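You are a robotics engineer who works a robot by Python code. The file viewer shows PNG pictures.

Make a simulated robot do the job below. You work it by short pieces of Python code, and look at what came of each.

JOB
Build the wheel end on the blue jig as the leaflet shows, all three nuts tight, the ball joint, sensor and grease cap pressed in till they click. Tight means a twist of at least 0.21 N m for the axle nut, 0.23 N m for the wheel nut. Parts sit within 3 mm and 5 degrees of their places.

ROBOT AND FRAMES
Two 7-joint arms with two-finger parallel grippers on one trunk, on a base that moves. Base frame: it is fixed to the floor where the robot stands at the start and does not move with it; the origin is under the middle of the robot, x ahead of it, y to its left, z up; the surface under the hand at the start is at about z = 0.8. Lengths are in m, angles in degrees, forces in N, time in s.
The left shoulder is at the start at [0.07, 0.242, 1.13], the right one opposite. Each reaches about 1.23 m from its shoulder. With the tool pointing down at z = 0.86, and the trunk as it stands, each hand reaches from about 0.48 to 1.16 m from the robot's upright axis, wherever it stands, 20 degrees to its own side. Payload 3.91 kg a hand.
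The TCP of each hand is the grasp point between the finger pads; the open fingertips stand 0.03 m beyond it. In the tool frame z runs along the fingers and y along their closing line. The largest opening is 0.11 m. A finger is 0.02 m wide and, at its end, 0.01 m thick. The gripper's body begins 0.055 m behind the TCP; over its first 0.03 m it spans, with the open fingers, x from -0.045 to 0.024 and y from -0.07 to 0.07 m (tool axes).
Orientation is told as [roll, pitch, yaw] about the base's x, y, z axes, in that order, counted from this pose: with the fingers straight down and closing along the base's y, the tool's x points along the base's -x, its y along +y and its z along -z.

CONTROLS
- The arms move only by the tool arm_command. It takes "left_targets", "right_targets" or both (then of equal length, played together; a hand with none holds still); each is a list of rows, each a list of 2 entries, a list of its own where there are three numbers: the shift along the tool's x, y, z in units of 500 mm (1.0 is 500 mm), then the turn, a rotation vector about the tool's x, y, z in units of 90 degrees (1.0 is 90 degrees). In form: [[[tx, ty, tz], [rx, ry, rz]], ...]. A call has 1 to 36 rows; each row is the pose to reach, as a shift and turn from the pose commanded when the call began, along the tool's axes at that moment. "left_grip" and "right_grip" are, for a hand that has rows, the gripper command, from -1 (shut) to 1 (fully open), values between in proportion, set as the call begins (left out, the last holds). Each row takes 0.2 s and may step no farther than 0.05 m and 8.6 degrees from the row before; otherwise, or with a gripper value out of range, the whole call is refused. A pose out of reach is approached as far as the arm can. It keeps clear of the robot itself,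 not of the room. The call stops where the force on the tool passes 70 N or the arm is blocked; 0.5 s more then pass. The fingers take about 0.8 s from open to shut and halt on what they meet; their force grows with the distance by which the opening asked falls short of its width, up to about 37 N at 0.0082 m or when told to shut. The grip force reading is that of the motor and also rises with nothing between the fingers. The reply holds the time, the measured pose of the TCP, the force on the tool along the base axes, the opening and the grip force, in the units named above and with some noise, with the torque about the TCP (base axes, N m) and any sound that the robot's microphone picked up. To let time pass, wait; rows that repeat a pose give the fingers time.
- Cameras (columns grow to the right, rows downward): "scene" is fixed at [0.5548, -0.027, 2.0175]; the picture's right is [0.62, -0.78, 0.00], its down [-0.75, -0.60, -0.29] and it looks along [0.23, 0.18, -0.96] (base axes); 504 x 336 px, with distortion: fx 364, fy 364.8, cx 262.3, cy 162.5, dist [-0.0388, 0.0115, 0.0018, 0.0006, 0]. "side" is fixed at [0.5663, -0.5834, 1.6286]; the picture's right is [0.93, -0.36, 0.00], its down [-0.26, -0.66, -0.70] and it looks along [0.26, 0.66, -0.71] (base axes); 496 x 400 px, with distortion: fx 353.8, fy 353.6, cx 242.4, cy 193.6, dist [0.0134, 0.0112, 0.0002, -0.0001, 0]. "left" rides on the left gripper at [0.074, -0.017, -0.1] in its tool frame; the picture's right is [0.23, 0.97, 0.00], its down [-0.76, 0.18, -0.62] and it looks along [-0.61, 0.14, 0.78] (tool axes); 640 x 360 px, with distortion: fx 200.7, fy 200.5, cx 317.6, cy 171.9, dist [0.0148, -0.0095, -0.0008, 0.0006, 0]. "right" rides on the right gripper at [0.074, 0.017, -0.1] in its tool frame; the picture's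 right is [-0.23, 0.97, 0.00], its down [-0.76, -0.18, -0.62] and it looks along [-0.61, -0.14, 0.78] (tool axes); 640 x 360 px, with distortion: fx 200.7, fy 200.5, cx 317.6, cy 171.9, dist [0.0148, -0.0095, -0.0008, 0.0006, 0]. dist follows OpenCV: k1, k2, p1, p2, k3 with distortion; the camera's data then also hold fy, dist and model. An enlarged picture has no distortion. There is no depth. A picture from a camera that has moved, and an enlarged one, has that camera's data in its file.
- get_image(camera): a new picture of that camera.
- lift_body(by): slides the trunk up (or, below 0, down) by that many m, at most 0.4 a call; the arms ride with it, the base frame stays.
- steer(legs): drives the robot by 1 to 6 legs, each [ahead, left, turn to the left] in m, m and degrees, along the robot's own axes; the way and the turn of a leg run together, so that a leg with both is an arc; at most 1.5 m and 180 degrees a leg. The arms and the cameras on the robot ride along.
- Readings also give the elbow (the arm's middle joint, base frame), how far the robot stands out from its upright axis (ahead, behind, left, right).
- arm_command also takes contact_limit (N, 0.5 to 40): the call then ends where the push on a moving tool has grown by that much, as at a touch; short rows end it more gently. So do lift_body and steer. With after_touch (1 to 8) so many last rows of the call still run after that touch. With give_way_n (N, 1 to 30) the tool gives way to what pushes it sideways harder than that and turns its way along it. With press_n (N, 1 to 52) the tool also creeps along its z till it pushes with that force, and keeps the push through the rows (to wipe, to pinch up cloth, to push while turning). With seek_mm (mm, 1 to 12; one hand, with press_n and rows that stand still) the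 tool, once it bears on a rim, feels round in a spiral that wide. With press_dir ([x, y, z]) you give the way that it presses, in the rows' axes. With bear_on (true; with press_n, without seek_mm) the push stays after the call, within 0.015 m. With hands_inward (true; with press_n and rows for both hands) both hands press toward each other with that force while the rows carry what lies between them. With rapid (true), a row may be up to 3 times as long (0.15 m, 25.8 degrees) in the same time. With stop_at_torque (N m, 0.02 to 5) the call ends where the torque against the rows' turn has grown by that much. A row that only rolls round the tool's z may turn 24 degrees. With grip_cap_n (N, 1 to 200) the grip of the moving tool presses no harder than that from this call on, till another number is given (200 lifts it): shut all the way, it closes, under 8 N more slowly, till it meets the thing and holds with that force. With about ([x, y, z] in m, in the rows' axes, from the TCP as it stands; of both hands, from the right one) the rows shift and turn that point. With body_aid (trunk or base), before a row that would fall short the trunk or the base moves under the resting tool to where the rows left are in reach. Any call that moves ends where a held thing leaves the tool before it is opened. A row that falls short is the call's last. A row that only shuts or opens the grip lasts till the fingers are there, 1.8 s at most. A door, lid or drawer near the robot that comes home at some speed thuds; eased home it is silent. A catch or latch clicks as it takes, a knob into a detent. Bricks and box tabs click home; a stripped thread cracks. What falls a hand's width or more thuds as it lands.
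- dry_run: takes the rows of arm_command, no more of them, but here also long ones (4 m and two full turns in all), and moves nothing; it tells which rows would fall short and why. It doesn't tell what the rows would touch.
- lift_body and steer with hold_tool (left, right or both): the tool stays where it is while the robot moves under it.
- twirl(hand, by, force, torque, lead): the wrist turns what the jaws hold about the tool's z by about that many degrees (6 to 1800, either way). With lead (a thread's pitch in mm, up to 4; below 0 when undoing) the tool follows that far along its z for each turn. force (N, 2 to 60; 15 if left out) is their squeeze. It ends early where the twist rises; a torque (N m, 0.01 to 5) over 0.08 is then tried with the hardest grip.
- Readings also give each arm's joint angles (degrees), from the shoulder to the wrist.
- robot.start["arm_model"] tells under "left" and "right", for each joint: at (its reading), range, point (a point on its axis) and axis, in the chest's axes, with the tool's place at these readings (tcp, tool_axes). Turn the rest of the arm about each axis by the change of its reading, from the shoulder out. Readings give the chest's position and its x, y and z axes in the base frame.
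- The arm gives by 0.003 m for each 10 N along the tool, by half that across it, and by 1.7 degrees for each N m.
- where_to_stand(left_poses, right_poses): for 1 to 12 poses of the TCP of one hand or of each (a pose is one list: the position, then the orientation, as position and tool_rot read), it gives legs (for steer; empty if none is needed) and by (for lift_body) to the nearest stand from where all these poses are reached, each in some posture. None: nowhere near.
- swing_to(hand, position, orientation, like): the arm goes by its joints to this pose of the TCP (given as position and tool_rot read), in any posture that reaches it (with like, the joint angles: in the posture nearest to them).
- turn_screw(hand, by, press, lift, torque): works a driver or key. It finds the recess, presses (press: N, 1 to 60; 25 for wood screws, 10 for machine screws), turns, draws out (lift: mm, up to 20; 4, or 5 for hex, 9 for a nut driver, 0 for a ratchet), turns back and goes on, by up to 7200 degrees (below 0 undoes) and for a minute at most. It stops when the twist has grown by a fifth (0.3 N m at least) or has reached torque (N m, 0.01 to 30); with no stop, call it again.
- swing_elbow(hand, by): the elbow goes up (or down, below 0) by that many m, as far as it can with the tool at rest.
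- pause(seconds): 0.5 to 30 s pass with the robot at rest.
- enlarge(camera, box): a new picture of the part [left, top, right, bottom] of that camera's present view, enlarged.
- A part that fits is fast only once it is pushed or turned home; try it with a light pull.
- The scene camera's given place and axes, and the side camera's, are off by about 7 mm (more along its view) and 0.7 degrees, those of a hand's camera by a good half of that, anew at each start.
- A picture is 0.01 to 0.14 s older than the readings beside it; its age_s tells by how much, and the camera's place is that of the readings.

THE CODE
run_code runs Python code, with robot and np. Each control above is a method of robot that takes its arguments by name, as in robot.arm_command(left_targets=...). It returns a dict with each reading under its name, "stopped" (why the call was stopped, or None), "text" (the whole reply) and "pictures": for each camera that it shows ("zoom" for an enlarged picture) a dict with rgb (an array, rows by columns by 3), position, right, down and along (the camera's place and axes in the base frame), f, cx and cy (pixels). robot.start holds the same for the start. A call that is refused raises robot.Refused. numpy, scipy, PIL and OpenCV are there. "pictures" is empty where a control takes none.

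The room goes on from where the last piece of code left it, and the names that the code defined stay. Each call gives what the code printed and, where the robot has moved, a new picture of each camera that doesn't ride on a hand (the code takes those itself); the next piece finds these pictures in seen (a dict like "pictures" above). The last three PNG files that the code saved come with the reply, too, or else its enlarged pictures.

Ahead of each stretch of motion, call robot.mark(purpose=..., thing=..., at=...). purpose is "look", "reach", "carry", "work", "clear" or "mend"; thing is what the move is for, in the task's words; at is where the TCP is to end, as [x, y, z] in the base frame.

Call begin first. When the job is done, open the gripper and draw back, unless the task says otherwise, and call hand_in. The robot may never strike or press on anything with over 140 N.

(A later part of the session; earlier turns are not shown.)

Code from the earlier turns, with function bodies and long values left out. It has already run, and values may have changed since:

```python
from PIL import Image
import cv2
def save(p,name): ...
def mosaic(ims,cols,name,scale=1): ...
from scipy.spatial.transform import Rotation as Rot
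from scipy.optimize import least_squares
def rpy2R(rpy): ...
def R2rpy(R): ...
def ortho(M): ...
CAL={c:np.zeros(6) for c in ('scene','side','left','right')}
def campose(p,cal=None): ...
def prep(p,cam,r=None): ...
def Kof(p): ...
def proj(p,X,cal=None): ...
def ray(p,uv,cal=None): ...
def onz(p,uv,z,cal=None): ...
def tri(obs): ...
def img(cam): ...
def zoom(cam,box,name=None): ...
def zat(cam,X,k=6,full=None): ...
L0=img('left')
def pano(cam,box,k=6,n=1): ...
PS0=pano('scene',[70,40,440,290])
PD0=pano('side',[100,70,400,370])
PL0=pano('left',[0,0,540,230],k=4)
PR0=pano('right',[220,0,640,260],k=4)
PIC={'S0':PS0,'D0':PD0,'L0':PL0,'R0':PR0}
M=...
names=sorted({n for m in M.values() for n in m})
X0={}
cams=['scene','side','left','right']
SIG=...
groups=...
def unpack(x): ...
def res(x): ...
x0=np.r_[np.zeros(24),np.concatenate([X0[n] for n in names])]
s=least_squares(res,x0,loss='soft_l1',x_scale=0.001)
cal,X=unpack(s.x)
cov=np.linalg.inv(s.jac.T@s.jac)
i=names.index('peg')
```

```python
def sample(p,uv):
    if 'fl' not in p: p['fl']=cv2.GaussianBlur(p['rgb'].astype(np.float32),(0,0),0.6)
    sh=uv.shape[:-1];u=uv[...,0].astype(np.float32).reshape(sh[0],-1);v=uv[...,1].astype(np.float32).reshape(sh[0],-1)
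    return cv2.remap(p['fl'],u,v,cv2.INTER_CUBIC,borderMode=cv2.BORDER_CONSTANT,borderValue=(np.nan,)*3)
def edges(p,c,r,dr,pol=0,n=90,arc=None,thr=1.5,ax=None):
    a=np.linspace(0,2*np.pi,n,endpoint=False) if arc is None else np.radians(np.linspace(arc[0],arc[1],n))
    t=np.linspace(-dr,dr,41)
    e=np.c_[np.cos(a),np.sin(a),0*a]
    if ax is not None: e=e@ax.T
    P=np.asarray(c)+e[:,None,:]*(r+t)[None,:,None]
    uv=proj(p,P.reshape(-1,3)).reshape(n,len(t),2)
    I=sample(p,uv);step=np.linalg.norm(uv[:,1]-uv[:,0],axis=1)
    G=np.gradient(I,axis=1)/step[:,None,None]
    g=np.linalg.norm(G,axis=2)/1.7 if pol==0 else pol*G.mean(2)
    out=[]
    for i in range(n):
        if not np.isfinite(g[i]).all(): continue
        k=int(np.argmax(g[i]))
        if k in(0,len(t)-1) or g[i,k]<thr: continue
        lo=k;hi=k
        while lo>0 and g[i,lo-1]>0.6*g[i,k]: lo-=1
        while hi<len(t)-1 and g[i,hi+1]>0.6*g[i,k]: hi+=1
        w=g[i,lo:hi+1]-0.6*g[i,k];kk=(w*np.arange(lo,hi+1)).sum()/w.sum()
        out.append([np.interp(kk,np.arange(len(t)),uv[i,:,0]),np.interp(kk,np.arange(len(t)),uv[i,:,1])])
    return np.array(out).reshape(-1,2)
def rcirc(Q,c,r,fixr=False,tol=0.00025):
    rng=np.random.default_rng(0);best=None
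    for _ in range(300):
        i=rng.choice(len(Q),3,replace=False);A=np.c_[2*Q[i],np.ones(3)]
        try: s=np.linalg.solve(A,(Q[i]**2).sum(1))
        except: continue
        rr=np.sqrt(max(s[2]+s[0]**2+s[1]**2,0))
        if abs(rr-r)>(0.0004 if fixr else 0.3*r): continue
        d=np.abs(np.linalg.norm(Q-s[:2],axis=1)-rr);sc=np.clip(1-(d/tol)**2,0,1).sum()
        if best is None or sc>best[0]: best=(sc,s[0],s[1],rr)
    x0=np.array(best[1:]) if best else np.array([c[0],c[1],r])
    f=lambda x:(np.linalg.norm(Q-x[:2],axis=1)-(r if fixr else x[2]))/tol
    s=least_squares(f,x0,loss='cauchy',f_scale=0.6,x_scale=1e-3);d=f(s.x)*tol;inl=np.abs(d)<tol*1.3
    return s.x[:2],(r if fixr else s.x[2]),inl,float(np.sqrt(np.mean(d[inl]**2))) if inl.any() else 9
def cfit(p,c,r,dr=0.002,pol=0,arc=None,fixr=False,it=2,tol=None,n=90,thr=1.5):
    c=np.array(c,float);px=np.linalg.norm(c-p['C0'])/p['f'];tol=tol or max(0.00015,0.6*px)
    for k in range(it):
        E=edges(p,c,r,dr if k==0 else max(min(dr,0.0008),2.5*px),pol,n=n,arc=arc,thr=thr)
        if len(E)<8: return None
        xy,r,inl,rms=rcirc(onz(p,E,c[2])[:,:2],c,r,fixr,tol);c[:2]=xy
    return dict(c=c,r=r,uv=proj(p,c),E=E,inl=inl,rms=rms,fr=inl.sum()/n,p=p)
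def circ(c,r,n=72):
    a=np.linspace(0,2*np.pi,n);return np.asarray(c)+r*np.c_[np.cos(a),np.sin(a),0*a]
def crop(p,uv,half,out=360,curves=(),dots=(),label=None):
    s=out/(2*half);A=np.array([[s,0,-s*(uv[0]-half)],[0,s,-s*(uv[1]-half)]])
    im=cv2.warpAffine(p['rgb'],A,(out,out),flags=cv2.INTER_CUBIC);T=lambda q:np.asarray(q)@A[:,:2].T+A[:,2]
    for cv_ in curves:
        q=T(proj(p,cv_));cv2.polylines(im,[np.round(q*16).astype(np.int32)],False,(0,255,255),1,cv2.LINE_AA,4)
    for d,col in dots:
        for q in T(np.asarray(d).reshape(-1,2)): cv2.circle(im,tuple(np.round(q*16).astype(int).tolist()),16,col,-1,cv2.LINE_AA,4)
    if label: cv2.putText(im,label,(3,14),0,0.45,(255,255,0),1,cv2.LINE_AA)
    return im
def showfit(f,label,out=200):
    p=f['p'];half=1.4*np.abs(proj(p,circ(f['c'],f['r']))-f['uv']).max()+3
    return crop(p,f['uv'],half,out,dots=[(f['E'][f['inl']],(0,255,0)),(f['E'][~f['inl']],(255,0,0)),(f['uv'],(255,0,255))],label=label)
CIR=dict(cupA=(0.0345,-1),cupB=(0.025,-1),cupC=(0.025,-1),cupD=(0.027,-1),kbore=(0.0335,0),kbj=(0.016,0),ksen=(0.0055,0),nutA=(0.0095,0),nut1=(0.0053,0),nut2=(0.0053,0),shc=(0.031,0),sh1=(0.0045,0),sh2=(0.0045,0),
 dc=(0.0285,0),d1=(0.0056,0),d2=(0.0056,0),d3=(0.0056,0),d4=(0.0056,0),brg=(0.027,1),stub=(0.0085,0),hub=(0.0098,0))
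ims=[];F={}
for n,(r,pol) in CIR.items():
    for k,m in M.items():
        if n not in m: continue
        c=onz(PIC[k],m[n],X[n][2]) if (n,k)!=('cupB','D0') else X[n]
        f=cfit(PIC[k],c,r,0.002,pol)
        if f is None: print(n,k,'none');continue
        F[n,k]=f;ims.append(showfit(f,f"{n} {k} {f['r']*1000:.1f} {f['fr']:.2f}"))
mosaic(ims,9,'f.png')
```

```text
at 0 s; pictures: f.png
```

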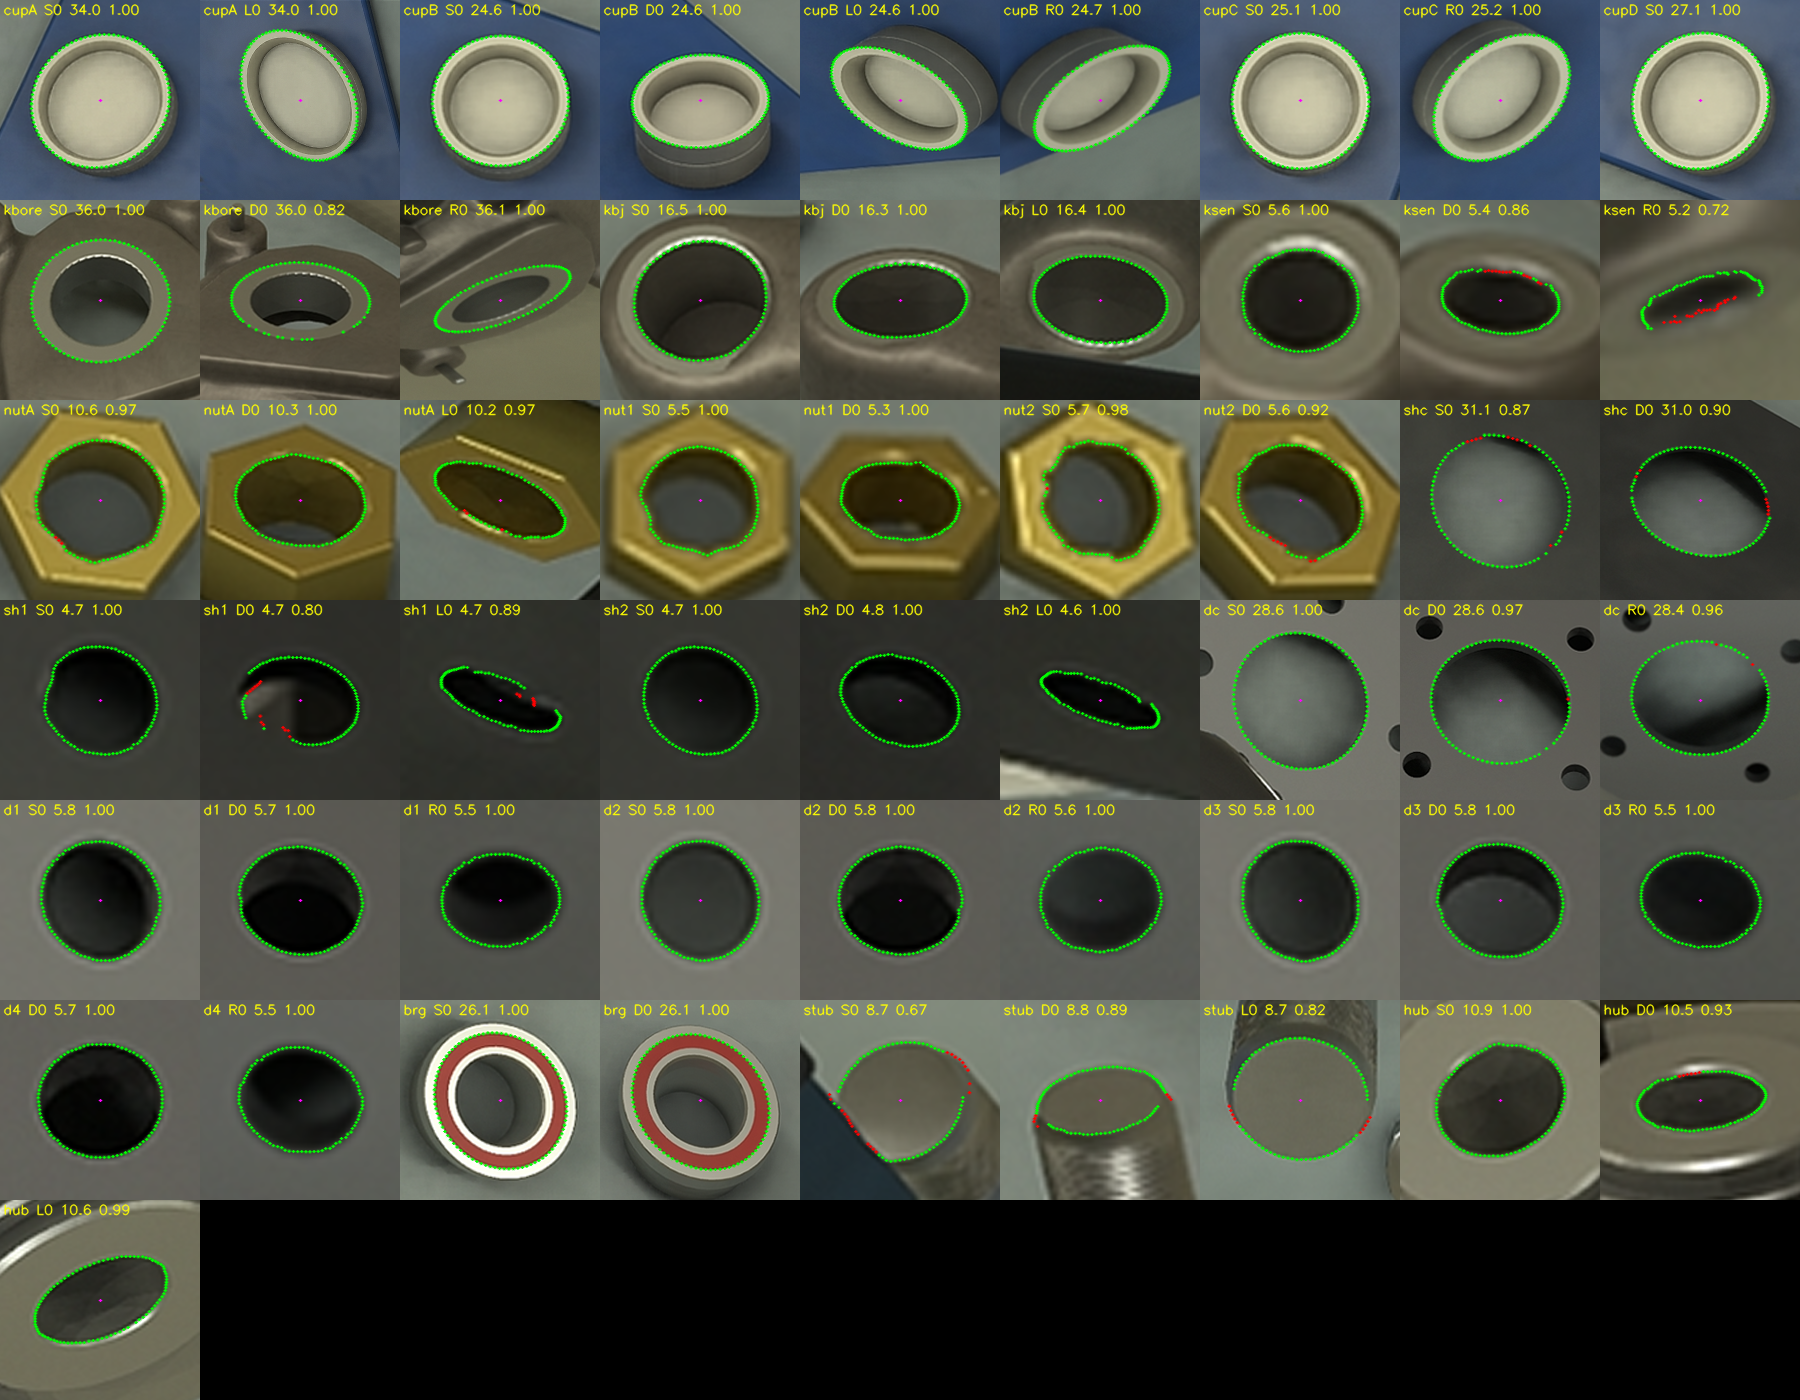

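```python
OBS={}   # (name,pic)->(uv,sigma)
for k,m in M.items():
    for n,uv in m.items(): OBS[n,k]=(np.array(uv,float),1.0)
good=('cup','kbore','d','sh','brg')
for (n,k),f in F.items(): OBS[n,k]=(f['uv'],0.2 if n.startswith(good) else 0.5)
for p in PIC.values(): p['dp']=np.zeros(6)
FS={c:0. for c in cams}
def campose(p,cal=None):
    c=(cal or CAL)[p['cam']]+p.get('dp',0)
    R=p['R0'];C=p['C0']
    return R@Rot.from_rotvec(c[3:]).as_matrix(), C+R@c[:3]
SIG['scene'][2]=0.015;SIG['side'][2]=0.015
EXTRA=[]  # functions (cal,X)->residuals
def BA(verbose=True,posesig=(0.0002,0.03),thr=2.5):
    global X
    names=sorted({n for n,k in OBS if sum(1 for a,b in OBS if a==n)>1 or any(n in g for g in groups)})
    hp=[k for k in PIC if PIC[k]['cam'] in('left','right') and any(b==k for a,b in OBS)]
    by={k:[n for n,b in OBS if b==k and n in names] for k in PIC};by={k:v for k,v in by.items() if v}
    ix={n:i for i,n in enumerate(names)}
    UV={k:np.array([OBS[n,k][0] for n in v]) for k,v in by.items()};SG={k:np.array([OBS[n,k][1] for n in v])[:,None] for k,v in by.items()}
    ID={k:[ix[n] for n in v] for k,v in by.items()}
    o=24+6*len(hp);ps=np.array([posesig[0]]*3+[np.radians(posesig[1])]*3)
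    def un(x):
        for i,k in enumerate(hp): PIC[k]['dp']=x[24+6*i:30+6*i]
        return {c:x[6*i:6*i+6] for i,c in enumerate(cams)},x[o:].reshape(-1,3)
    def res(x):
        cal,P=un(x);r=[]
        for k in by:
            e=((proj(PIC[k],P[ID[k]],cal)-UV[k])/SG[k]).ravel()
            r.append(np.sign(e)*np.sqrt(2*4*(np.sqrt(1+e*e/4)-1)))
        for c in cams: r.append(cal[c]/SIG[c])
        for k in hp: r.append(PIC[k]['dp']/ps)
        for g in groups:
            z=np.array([P[ix[n],2] for n in g if n in ix]);r.append((z-z.mean())/0.0001)
        for f in EXTRA: r.append(np.atleast_1d(f(cal,{n:P[ix[n]] for n in names})))
        return np.concatenate(r)
    x0=np.r_[np.concatenate([CAL[c] for c in cams]),np.concatenate([PIC[k].get('dp',np.zeros(6)) for k in hp]),np.concatenate([X[n] for n in names])]
    s=least_squares(res,x0,x_scale=0.001,max_nfev=30)
    cal,P=un(s.x.copy())
    sd=np.sqrt(np.diag(np.linalg.pinv(s.jac.T@s.jac)))
    for i,c in enumerate(cams):
        CAL[c]=cal[c].copy()
        if verbose: print(c,np.round(cal[c][:3]*1000,1),np.round(np.degrees(cal[c][3:]),2),'sd',np.round(sd[6*i:6*i+3]*1000,1))
    for n in names: X[n]=P[ix[n]].copy()
    if verbose:
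        print('cost',s.cost,'dof',len(s.fun)-len(s.x),'peg sd',sd[o+3*ix['peg']:o+3*ix['peg']+3])
        for k in hp: print(k,np.round(PIC[k]['dp'][:3]*1000,2),np.round(np.degrees(PIC[k]['dp'][3:]),3))
        for (n,k),(uv,sg) in OBS.items():
            if n in ix:
                e=proj(PIC[k],X[n])-uv
                if np.abs(e).max()>thr*sg: print('  out',n,k,np.round(e,1))
X={n:v.copy() for n,v in X.items()}
BA()
for n in sorted(X): print(n,X[n])
ims=[crop(PL0,(1060,580),90,500),crop(PL0,(1700,710),90,500),crop(PR0,(690,585),90,500),crop(PR0,(90,710),90,500)]
mosaic(ims,4,'f.png')
```

```text
scene [  6.5  -1.2 -22.3] [ 0.42 -0.39 -0.35] sd [2.4 2.5 5.3]
side [ 2.5 -0.7  6.2] [-0.03  0.1   0.02] sd [2.7 2.3 5.1]
left [-1.6 -3.   4.9] [ 0.03 -0.12  0.07] sd [2.8 2.1 2.2]
right [ 2.3 -0.4 -6.3] [0.05 0.27 0.15] sd [2.4 1.9 2. ]
cost 25.074860359630293 dof 104 peg sd [0.0021 0.0021 0.0028]
L0 [-0.01 -0.01  0.02] [ 0.    -0.001  0.001]
R0 [ 0.01 -0.   -0.03] [0.001 0.003 0.001]
b1 [0.7503 0.493  0.8149]
b2 [0.8798 0.1095 0.8149]
b3 [0.6154 0.0205 0.8149]
b4 [0.4861 0.4032 0.8149]
bj [0.769  0.7763 0.8938]
brg [ 0.8552 -0.342   0.8338]
cap [0.5262 0.5357 0.8284]
cupA [0.6124 0.4079 0.8333]
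cupB [0.8004 0.2484 0.8333]
cupC [0.7228 0.0902 0.8333]
cupD [0.5627 0.2423 0.8333]
d1 [ 0.8183 -0.1521  0.8383]
d2 [ 0.7612 -0.1239  0.8383]
d3 [ 0.79   -0.2092  0.8383]
d4 [ 0.7329 -0.1809  0.8383]
dc [ 0.7756 -0.1665  0.8383]
hub [0.734  0.8817 0.8631]
kbj [0.9055 0.5474 0.8458]
kbore [1.0426 0.4426 0.8868]
kp1 [1.0397 0.5242 0.8955]
kp2 [1.1345 0.4562 0.8955]
ksen [1.1463 0.3605 0.8725]
nut1 [1.0398 0.1653 0.8081]
nut2 [ 0.9956 -0.285   0.8081]
nutA [0.9832 0.1127 0.8164]
peg [0.7087 0.2653 0.8235]
s1 [0.7776 0.8968 0.8711]
s2 [0.7197 0.9246 0.8711]
s3 [0.749  0.8394 0.8711]
s4 [0.6914 0.868  0.8711]
sen [0.7921 0.7107 0.8643]
sh1 [ 1.0363 -0.009   0.8235]
sh2 [ 1.1041 -0.1034  0.8235]
shc [ 1.0128 -0.0867  0.8235]
stub [0.6454 0.5491 0.9533]
wr [0.9007 0.6649 0.8095]
at 0 s; pictures: f.png
```

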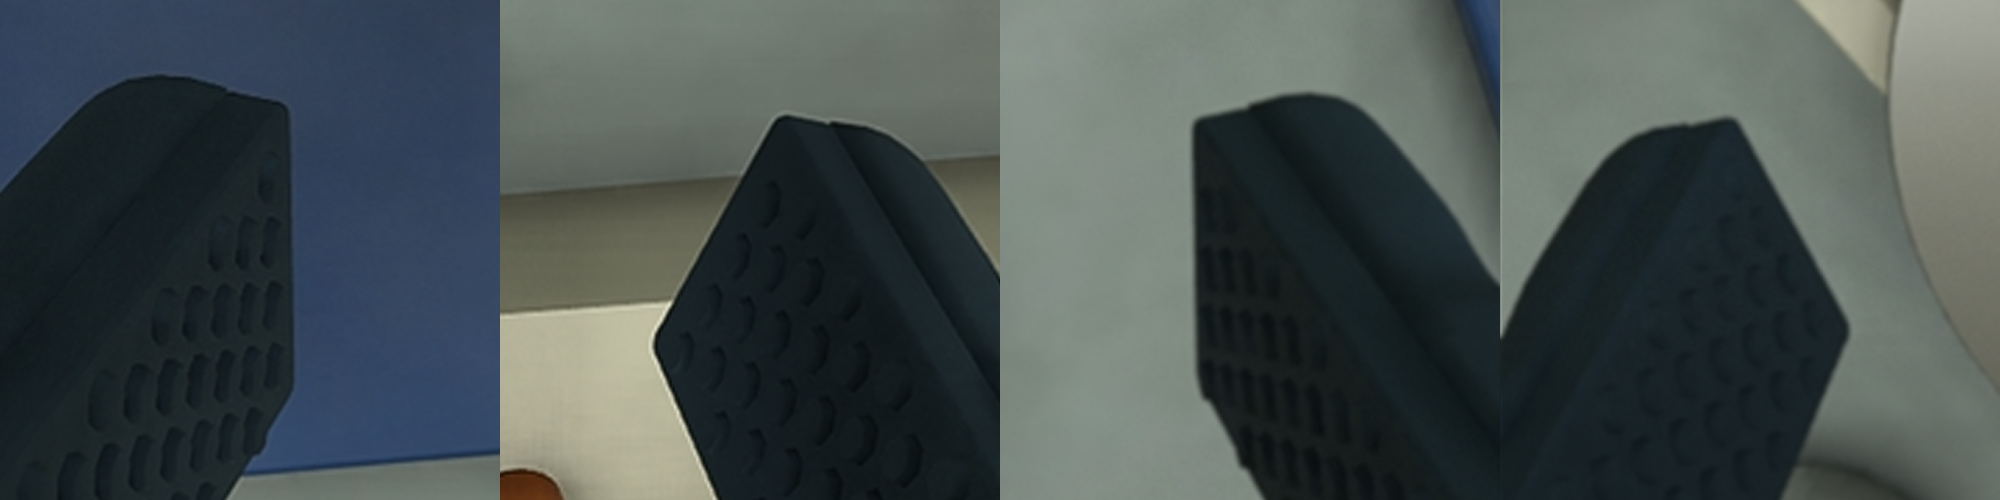

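```python
st=robot.start
print(repr(st['left_tool_rot']),repr(st['left_position']))
MNT={}
for h,P in(('left',PL0),('right',PR0)):
    Rt=rpy2R(st[h+'_tool_rot']);MNT[h]=(Rt.T@P['R0'],Rt.T@(P['C0']-st[h+'_position']));print(MNT[h])
# mirror-average the mounts
Sy=np.diag([1,-1,1.]);Sx=np.diag([-1,1,1.])
Rm=ortho((MNT['left'][0]+Sy@MNT['right'][0]@Sx)/2);tm=(MNT['left'][1]+Sy@MNT['right'][1])/2
a=np.arctan2(Rm[0,0],Rm[1,0]);b=np.arccos(Rm[2,2]);print(np.degrees([a,b]),tm,np.degrees(np.arctan2(-tm[1],tm[0])))
rt=np.array([np.sin(a),np.cos(a),0]);al=np.array([-np.cos(a)*np.sin(b),np.sin(a)*np.sin(b),np.cos(b)]);Rm=np.array([rt,np.cross(al,rt),al]).T
MNT={'left':(Rm,tm),'right':(Sy@Rm@Sx,Sy@tm)}
def toolof(p):
    Rm,tm=MNT[p['cam']];R=p['R0']@Rm.T;return R,p['C0']-R@tm
FC=[(PL0,[(1074.0,526.7),(1075.8,631.1),(1710.8,660.3),(1665.1,742.4)],[(1,-1),(-1,-1),(1,1),(-1,1)],0.1101),
    (PR0,[(669.5,538.6),(671.3,634.7),(84.6,661.8),(126.4,738.8)],[(1,1),(-1,1),(1,-1),(-1,-1)],0.1099)]
def fingres(cal,Xd,show=False):
    A=[];b=[]
    def pr(g):
        o=[]
        for p,uv,sg,gap in FC:
            R,t=toolof(p);q=dict(p);q['dp']=0
            P=np.array([[sx*g[0],sy*(gap/2+g[2]),g[1]] for sx,sy in sg])@R.T+t
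            o.append(((proj(q,P,cal)-uv)/1.0).ravel())
        return np.r_[np.concatenate(o),(g-g0)/[0.001,0.001,0.0004]]
    g0=np.array([0.01,0.03,0.]);r0=pr(g0);J=np.array([(pr(g0+1e-5*e)-r0)/1e-5 for e in np.eye(3)]).T
    d=-np.linalg.lstsq(J,r0,rcond=None)[0]
    if show: print('finger',g0+d,np.round(r0+J@d,1))
    return r0+J@d
EXTRA=[fingres];BA();fingres(CAL,X,True)
for n in sorted(X): print(n,X[n])
```

```text
[0.0, 0.2, 0.1] [0.6194, 0.5549, 1.0504]
(array([[ 0.2258, -0.7614, -0.6077],
       [ 0.9742,  0.178 ,  0.1389],
       [ 0.0024, -0.6234,  0.7819]]), array([ 0.0737, -0.016 , -0.1005]))
(array([[-0.227 , -0.7617, -0.6069],
       [ 0.9739, -0.1791, -0.1395],
       [-0.0024, -0.6227,  0.7824]]), array([ 0.0739,  0.0165, -0.1015]))
[13.085  38.5404] [ 0.0738 -0.0163 -0.101 ] 12.427892739333606
scene [  7.1  -1.  -18.7] [ 0.43 -0.42 -0.29] sd [1.6 1.8 1.2]
side [2.1 1.  9.7] [0.01 0.12 0.06] sd [1.2 1.2 1.2]
left [-1.4 -3.2  7.3] [ 0.05 -0.14  0.12] sd [0.2 0.6 1.1]
right [ 3.4 -2.2 -4.2] [0.02 0.26 0.19] sd [0.2 0.6 1.1]
cost 30.919427615992777 dof 123 peg sd [0.0007 0.0004 0.0013]
L0 [ 0.01 -0.11  0.04] [ 0.006 -0.002  0.003]
R0 [ 0.03  0.1  -0.05] [-0.005  0.001  0.019]
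finger [0.0097 0.0294 0.0003] [-0.2  0.6  0.  -0.2  0.4 -0.6 -0.3  0.7 -0.2 -0.3 -0.4 -1.7 -0.2  0.6  0.8  1.  -0.3 -0.6  0.7]
b1 [0.7511 0.4935 0.8128]
b2 [0.8801 0.1102 0.8128]
b3 [0.616  0.0215 0.8128]
b4 [0.4871 0.404  0.8128]
bj [0.7701 0.7765 0.8919]
brg [ 0.8551 -0.3408  0.8315]
cap [0.5273 0.5363 0.8264]
cupA [0.6133 0.4085 0.8313]
cupB [0.8009 0.249  0.8312]
cupC [0.7233 0.091  0.8312]
cupD [0.5635 0.243  0.8312]
d1 [ 0.8185 -0.1512  0.8361]
d2 [ 0.7614 -0.1229  0.836 ]
d3 [ 0.7901 -0.2081  0.836 ]
d4 [ 0.7332 -0.1798  0.836 ]
dc [ 0.7758 -0.1655  0.836 ]
hub [0.7351 0.8818 0.8613]
kbj [0.9062 0.5476 0.8439]
kbore [1.043  0.4427 0.8848]
kp1 [1.0401 0.5242 0.8936]
kp2 [1.1348 0.4561 0.8936]
ksen [1.1465 0.3606 0.8706]
nut1 [1.04   0.1658 0.806 ]
nut2 [ 0.9954 -0.284   0.8059]
nutA [0.9834 0.1133 0.8143]
peg [0.7093 0.2658 0.8214]
s1 [0.7787 0.8968 0.8693]
s2 [0.721  0.9247 0.8692]
s3 [0.7501 0.8395 0.8693]
s4 [0.6926 0.8682 0.8693]
sen [0.793  0.7109 0.8623]
sh1 [ 1.0363 -0.0083  0.8213]
sh2 [ 1.1039 -0.1027  0.8213]
shc [ 1.0127 -0.0859  0.8213]
stub [0.6464 0.5496 0.9512]
wr [0.9015 0.665  0.8076]
at 0 s; pictures: none, as the robot has not moved
```

```python
def rect(p,o,e1,e2,ur,vr,s=5000,grid=0.01,lab=None,gain=1.3,vabs=0):
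    """view on plane o+u*e1+v*e2 (v up); s px per m"""
    u=np.arange(ur[0],ur[1],1/s);v=np.arange(vr[1],vr[0],-1/s)
    P=np.asarray(o)+u[None,:,None]*np.asarray(e1)+v[:,None,None]*np.asarray(e2)
    uv=proj(p,P.reshape(-1,3)).reshape(len(v),len(u),2).astype(np.float32)
    im=cv2.remap(p['rgb'],uv[...,0],uv[...,1],cv2.INTER_CUBIC);im=np.clip(255*(im/255.)**(1/gain),0,255).astype(np.uint8)
    if grid:
        ov=im.copy()
        for g in np.arange(np.ceil(ur[0]/grid),ur[1]/grid):
            x=int(round((g*grid-ur[0])*s));cv2.line(ov,(x,0),(x,len(v)),(0,255,255) if g else (255,0,255),1)
        for g in np.arange(np.ceil(vr[0]/grid),vr[1]/grid):
            y=int(round((vr[1]-g*grid)*s));cv2.line(ov,(0,y),(len(u),y),(0,255,255) if g else (255,0,255),1)
        im=cv2.addWeighted(im,0.75,ov,0.25,0)
        for g in np.arange(np.ceil(ur[0]/grid),ur[1]/grid): cv2.putText(im,f'{g*grid*1000:.0f}',(int((g*grid-ur[0])*s)-8,len(v)-3),0,0.35,(255,255,0),1,cv2.LINE_AA)
        for g in np.arange(np.ceil(vr[0]/grid),vr[1]/grid): cv2.putText(im,f'{g*grid*1000:.0f}',(1,int((vr[1]-g*grid)*s)+3),0,0.35,(255,255,0),1,cv2.LINE_AA)
    if lab: cv2.putText(im,lab,(30,14),0,0.5,(255,255,255),1,cv2.LINE_AA)
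    return im
def elev(p,c,w,zr,s=5000,lab=None,grid=0.01):
    d=np.array(c,float)-campose(p)[1];d[2]=0;d/=np.linalg.norm(d);e1=np.array([d[1],-d[0],0])
    return rect(p,[c[0],c[1],0],e1,[0,0,1],(-w,w),zr,s,grid,lab)
def topv(p,c,yaw,ur,vr,s=3000,grid=0.02,lab=None):
    a=np.radians(yaw);return rect(p,c,[np.sin(a),-np.cos(a),0],[np.cos(a),np.sin(a),0],ur,vr,s,grid,lab)
def hcat(ims,name=None):
    h=max(i.shape[0] for i in ims);M_=np.concatenate([np.pad(i,((0,h-i.shape[0]),(0,4),(0,0))) for i in ims],1)
    if name: Image.fromarray(M_).save(name)
    return M_
def vcat(ims,name=None):
    w=max(i.shape[1] for i in ims);M_=np.concatenate([np.pad(i,((0,4),(0,w-i.shape[1]),(0,0))) for i in ims],0)
    if name: Image.fromarray(M_).save(name)
    return M_
a=hcat([elev(PD0,X['stub'],0.04,(0.78,0.965),4500,'stub'),elev(PS0,X['stub'],0.04,(0.72,0.99),3100,'stub S'),elev(PD0,X['hub'],0.07,(0.78,0.91),5500,'hub'),elev(PD0,X['bj'],0.035,(0.81,0.91),6000,'bj')],'e1.png')
b=hcat([elev(PD0,X['sen'],0.025,(0.81,0.88),7000,'sen'),elev(PD0,X['cap'],0.04,(0.77,0.86),5500,'cap'),elev(PD0,X['brg'],0.04,(0.75,0.9),4000,'brg'),elev(PD0,X['nutA'],0.03,(0.78,0.84),6000,'nutA'),elev(PD0,X['nut1'],0.02,(0.785,0.825),8000,'nut1')],'e2.png')
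JY=np.degrees(np.arctan2(*((X['b1']-X['b4']+X['b2']-X['b3'])[[1,0]])));print(JY,np.degrees(np.arctan2(*((X['b1']-X['b2']+X['b4']-X['b3'])[[1,0]])))-90)
```

```text
18.64866556724734 18.608196142842445
at 0 s; pictures: e1.png, e2.png
```

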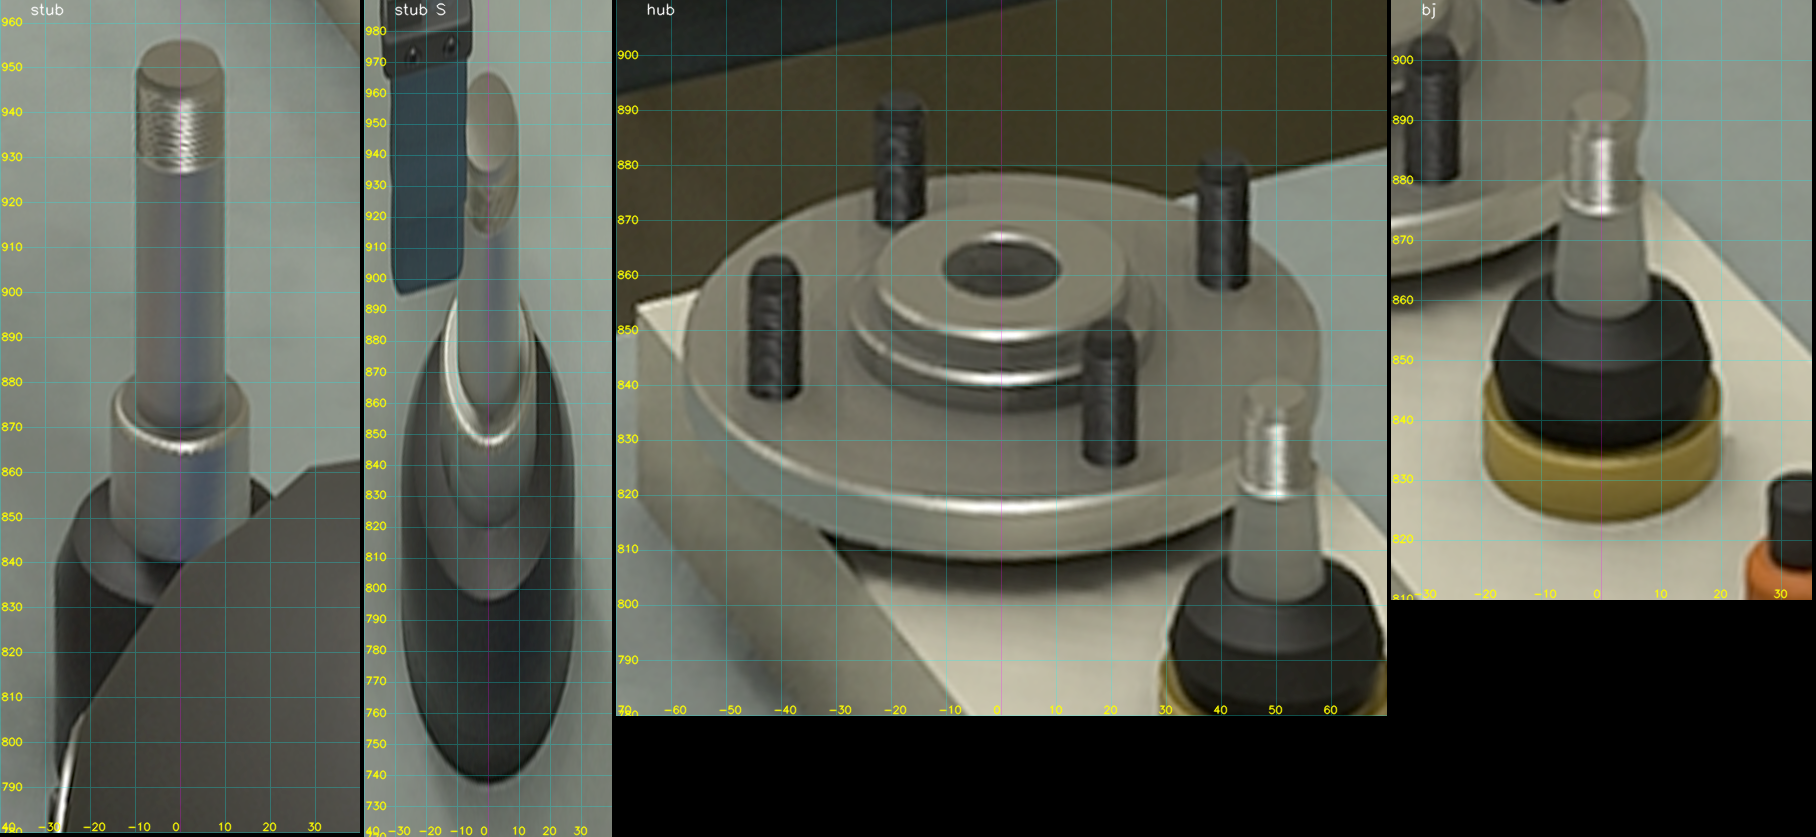

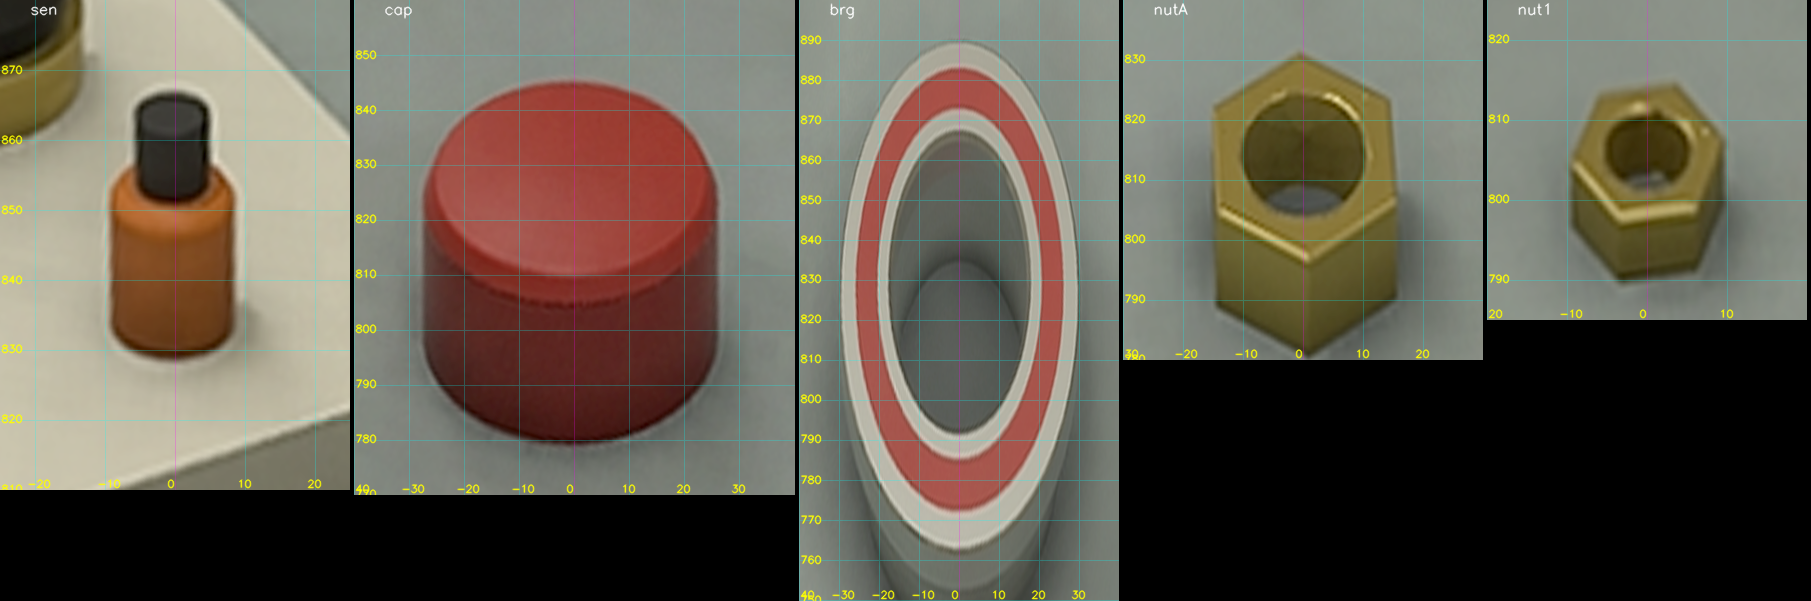

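```python
def ang(v): return float(np.degrees(np.arctan2(v[1],v[0])))
def Rz(a): return Rot.from_euler('z',a,degrees=True).as_matrix()
JY=18.63
for n in ('cupA','cupB','cupC','cupD','b1','b2','b3','b4'): v=X[n]-X['peg'];print(n,Rz(-JY)@v,np.linalg.norm(v[:2]),ang(v))
for n in ('kbj','kp1','kp2','ksen'): v=X[n]-X['kbore'];print(n,v,np.linalg.norm(v[:2]),ang(v))
for n in ('sh1','sh2'): v=X[n]-X['shc'];print(n,v,np.linalg.norm(v[:2]),ang(v))
for n in ('d1','d2','d3','d4'): v=X[n]-X['dc'];print(n,v,np.linalg.norm(v[:2]),ang(v))
for n in ('s1','s2','s3','s4'): v=X[n]-X['hub'];print(n,v,np.linalg.norm(v[:2]),ang(v))
dK=ang(X['cupA']-X['peg'])-ang(X['kbj']-X['kbore']);KY=JY-dK;print('turn',dK,KY)
c=X['kbore'].copy();c[2]=0.86
a=topv(PS0,c,KY,(-0.2,0.21),(-0.2,0.11),3600,0.02,'knuckle z=.86')
b=topv(PD0,c,KY,(-0.2,0.21),(-0.2,0.11),3600,0.02,'knuckle z=.86')
Image.fromarray(a).save('k1.png');Image.fromarray(b).save('k2.png')
hcat([topv(PS0,X['shc'],JY,(-0.14,0.14),(-0.14,0.14),3000,0.02),topv(PD0,X['dc'],JY,(-0.14,0.14),(-0.14,0.14),3000,0.02)],'k3.png');
```

```text
cupA [-0.0454  0.1659  0.0099] 0.17198173421978194 123.94272290235484
cupB [ 0.0814 -0.0452  0.0098] 0.09313808431181264 -10.427540503626302
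cupC [-0.0426 -0.1701  0.0098] 0.17538644126467182 -85.44155929791744
cupD [-0.1455  0.025   0.0098] 0.14764474271508565 -171.1147729445886
b1 [ 0.1123  0.2024 -0.0086] 0.23147643141688354 79.59723425481059
b2 [ 0.1121 -0.2021 -0.0086] 0.23108445980901873 -42.33968261654535
b3 [-0.1665 -0.2017 -0.0086] 0.26160085291300555 -110.91186390184336
b4 [-0.1664  0.2019 -0.0086] 0.26165229326581724 148.1317245266797
kbj [-0.1368  0.1049 -0.041 ] 0.17237781145161354 142.50779209287128
kp1 [-0.0029  0.0815  0.0088] 0.08150880163727446 92.01204266814801
kp2 [0.0918 0.0134 0.0088] 0.09277263163538596 8.3319812597232
ksen [ 0.1035 -0.0821 -0.0142] 0.13209633031722318 -38.44243371110284
sh1 [0.0236 0.0776 0.    ] 0.08109900618362476 73.10384316880487
sh2 [ 0.0912 -0.0168 -0.    ] 0.0926896528049762 -10.422057695203005
d1 [0.0427 0.0143 0.    ] 0.04507830047538184 18.54493336506672
d2 [-0.0143  0.0426  0.    ] 0.04497946339364405 108.55700834617944
d3 [ 0.0144 -0.0426  0.    ] 0.04499724706959227 -71.3730055895682
d4 [-0.0426 -0.0143 -0.    ] 0.044939601091272804 -161.46355025320335
s1 [0.0436 0.015  0.008 ] 0.04608755641979534 18.98751115294797
s2 [-0.0142  0.0429  0.008 ] 0.045178740603547096 108.2743339033556
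s3 [ 0.015  -0.0423  0.008 ] 0.044878504357056676 -70.50840377878814
s4 [-0.0425 -0.0136  0.008 ] 0.044623005388476834 -162.27029821099194
turn -18.56506919051644 37.195069190516435
at 0 s; pictures: k1.png, k2.png, k3.png
```

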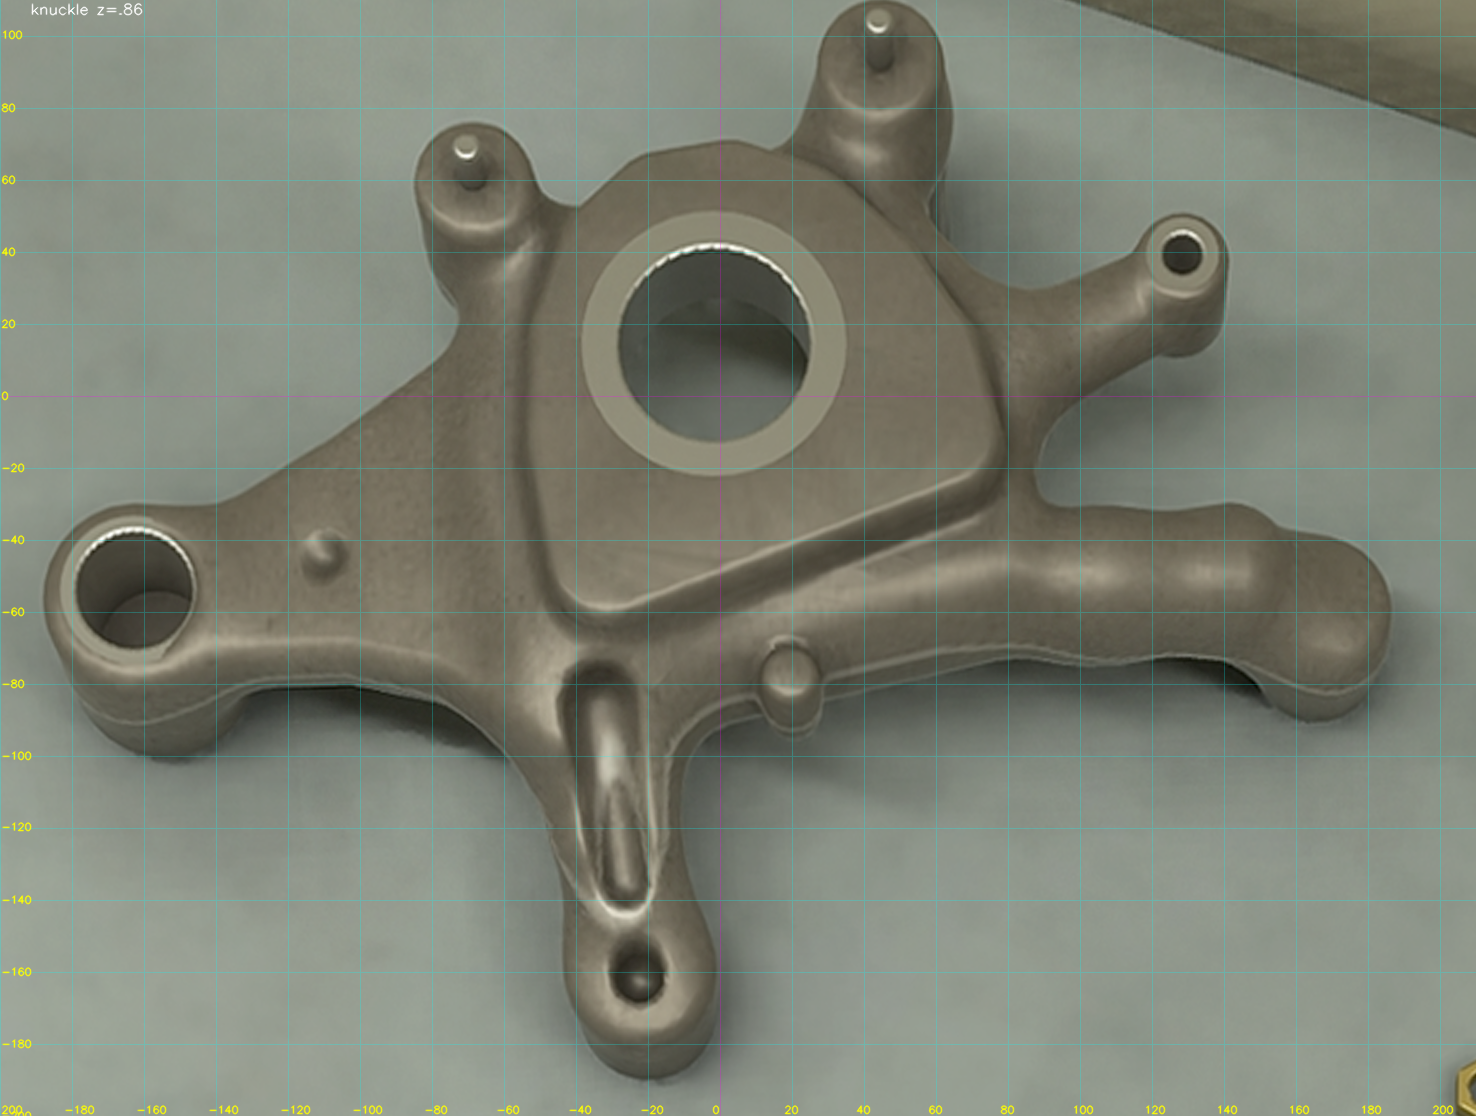

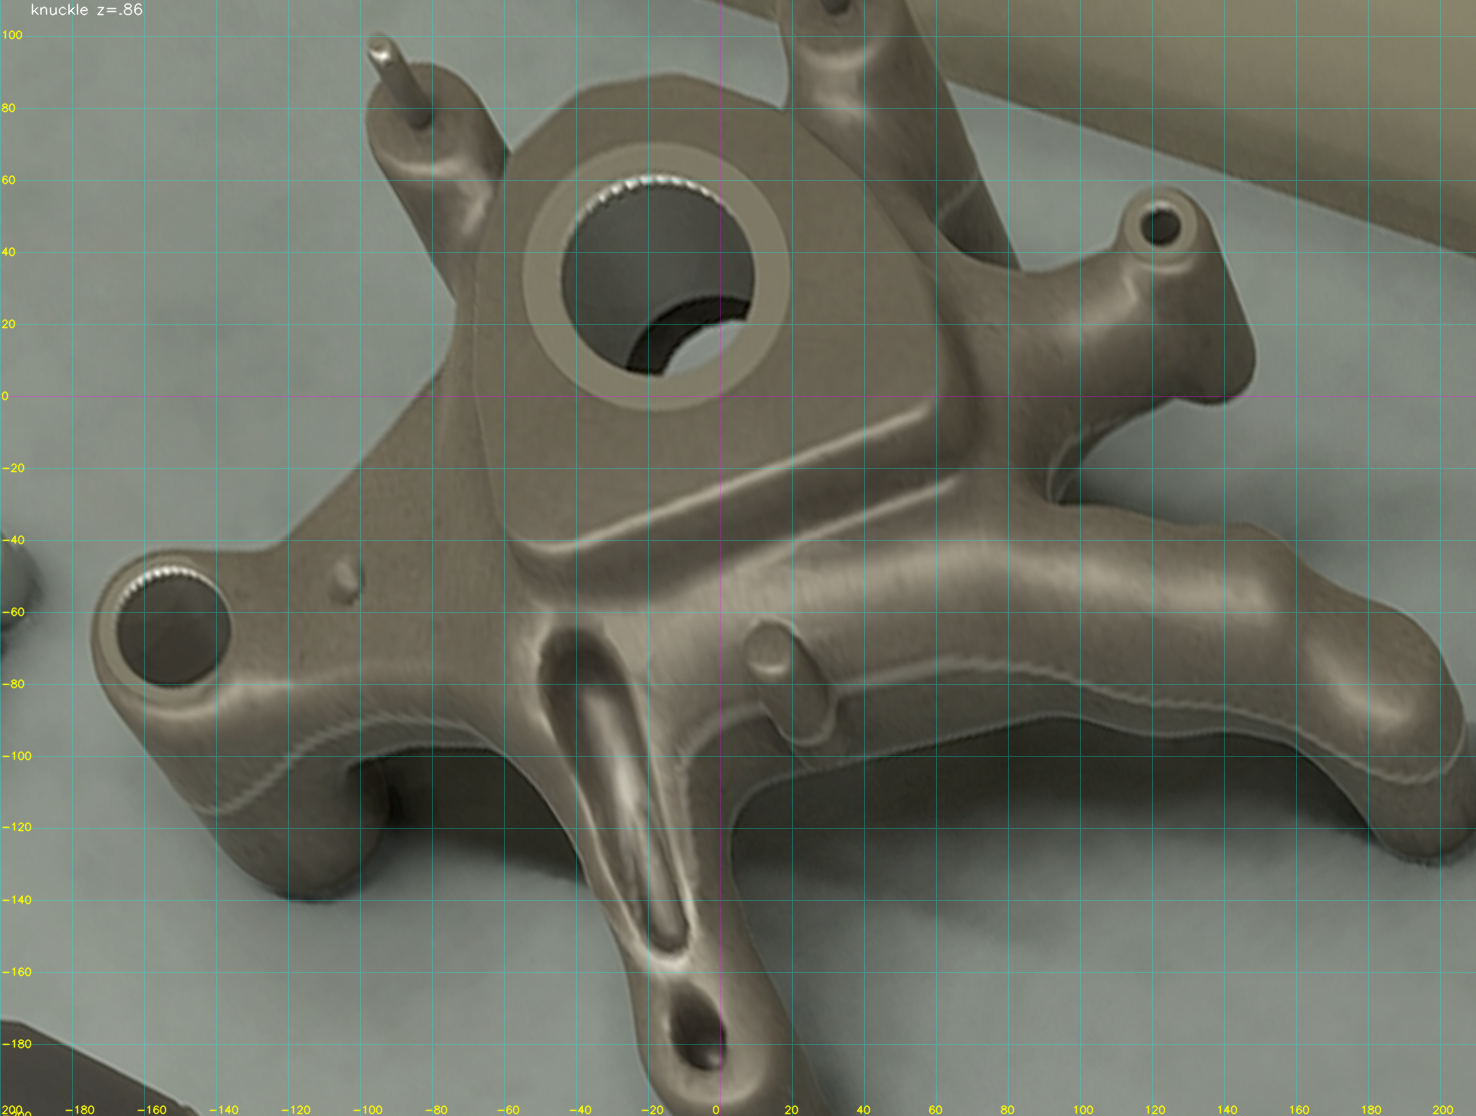

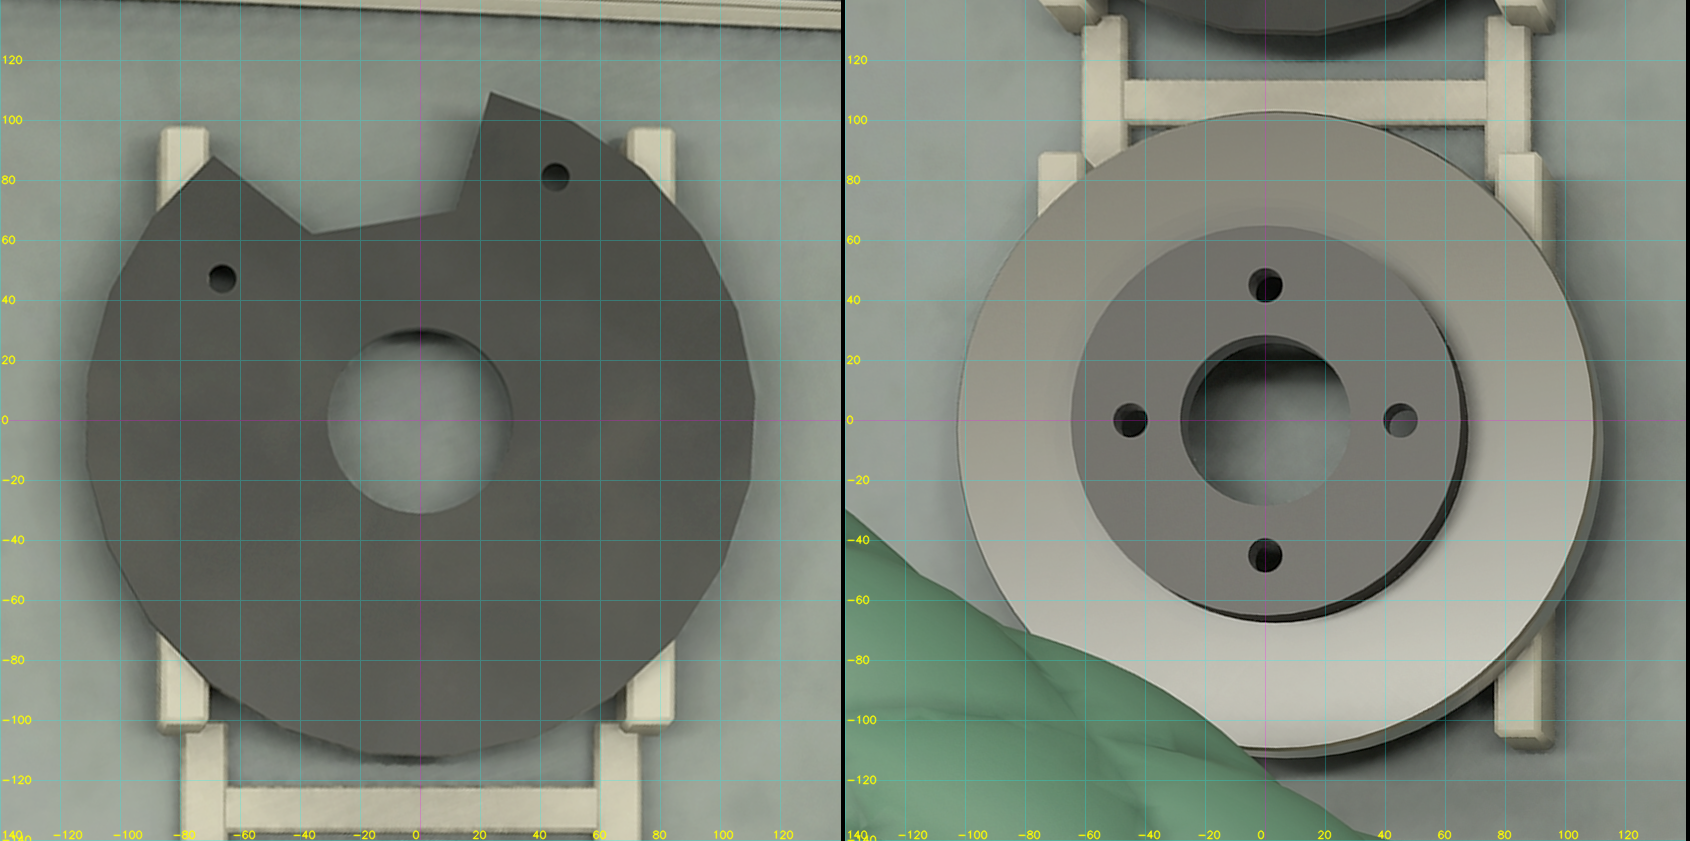

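```python
z1=zat('left',X['stub']-[0,0,0.05],6,L0);z2=zat('left',X['stub']-[0,0,0.11],6,L0);z3=zat('left',X['stub']-[0,0,0.0],6,L0)
g=lambda im,k=1.6:np.clip(255*(im/255.)**(1/k),0,255).astype(np.uint8)
mosaic([g(z2['rgb']),g(z3['rgb'])],1,'f.png',2)
LP=pano('side',[300,90,492,262],k=6)
LS=pano('scene',[308,42,472,166],k=6)
save(LP,'LP.png')
```

```text
at 0 s; pictures: f.png, LP.png
```

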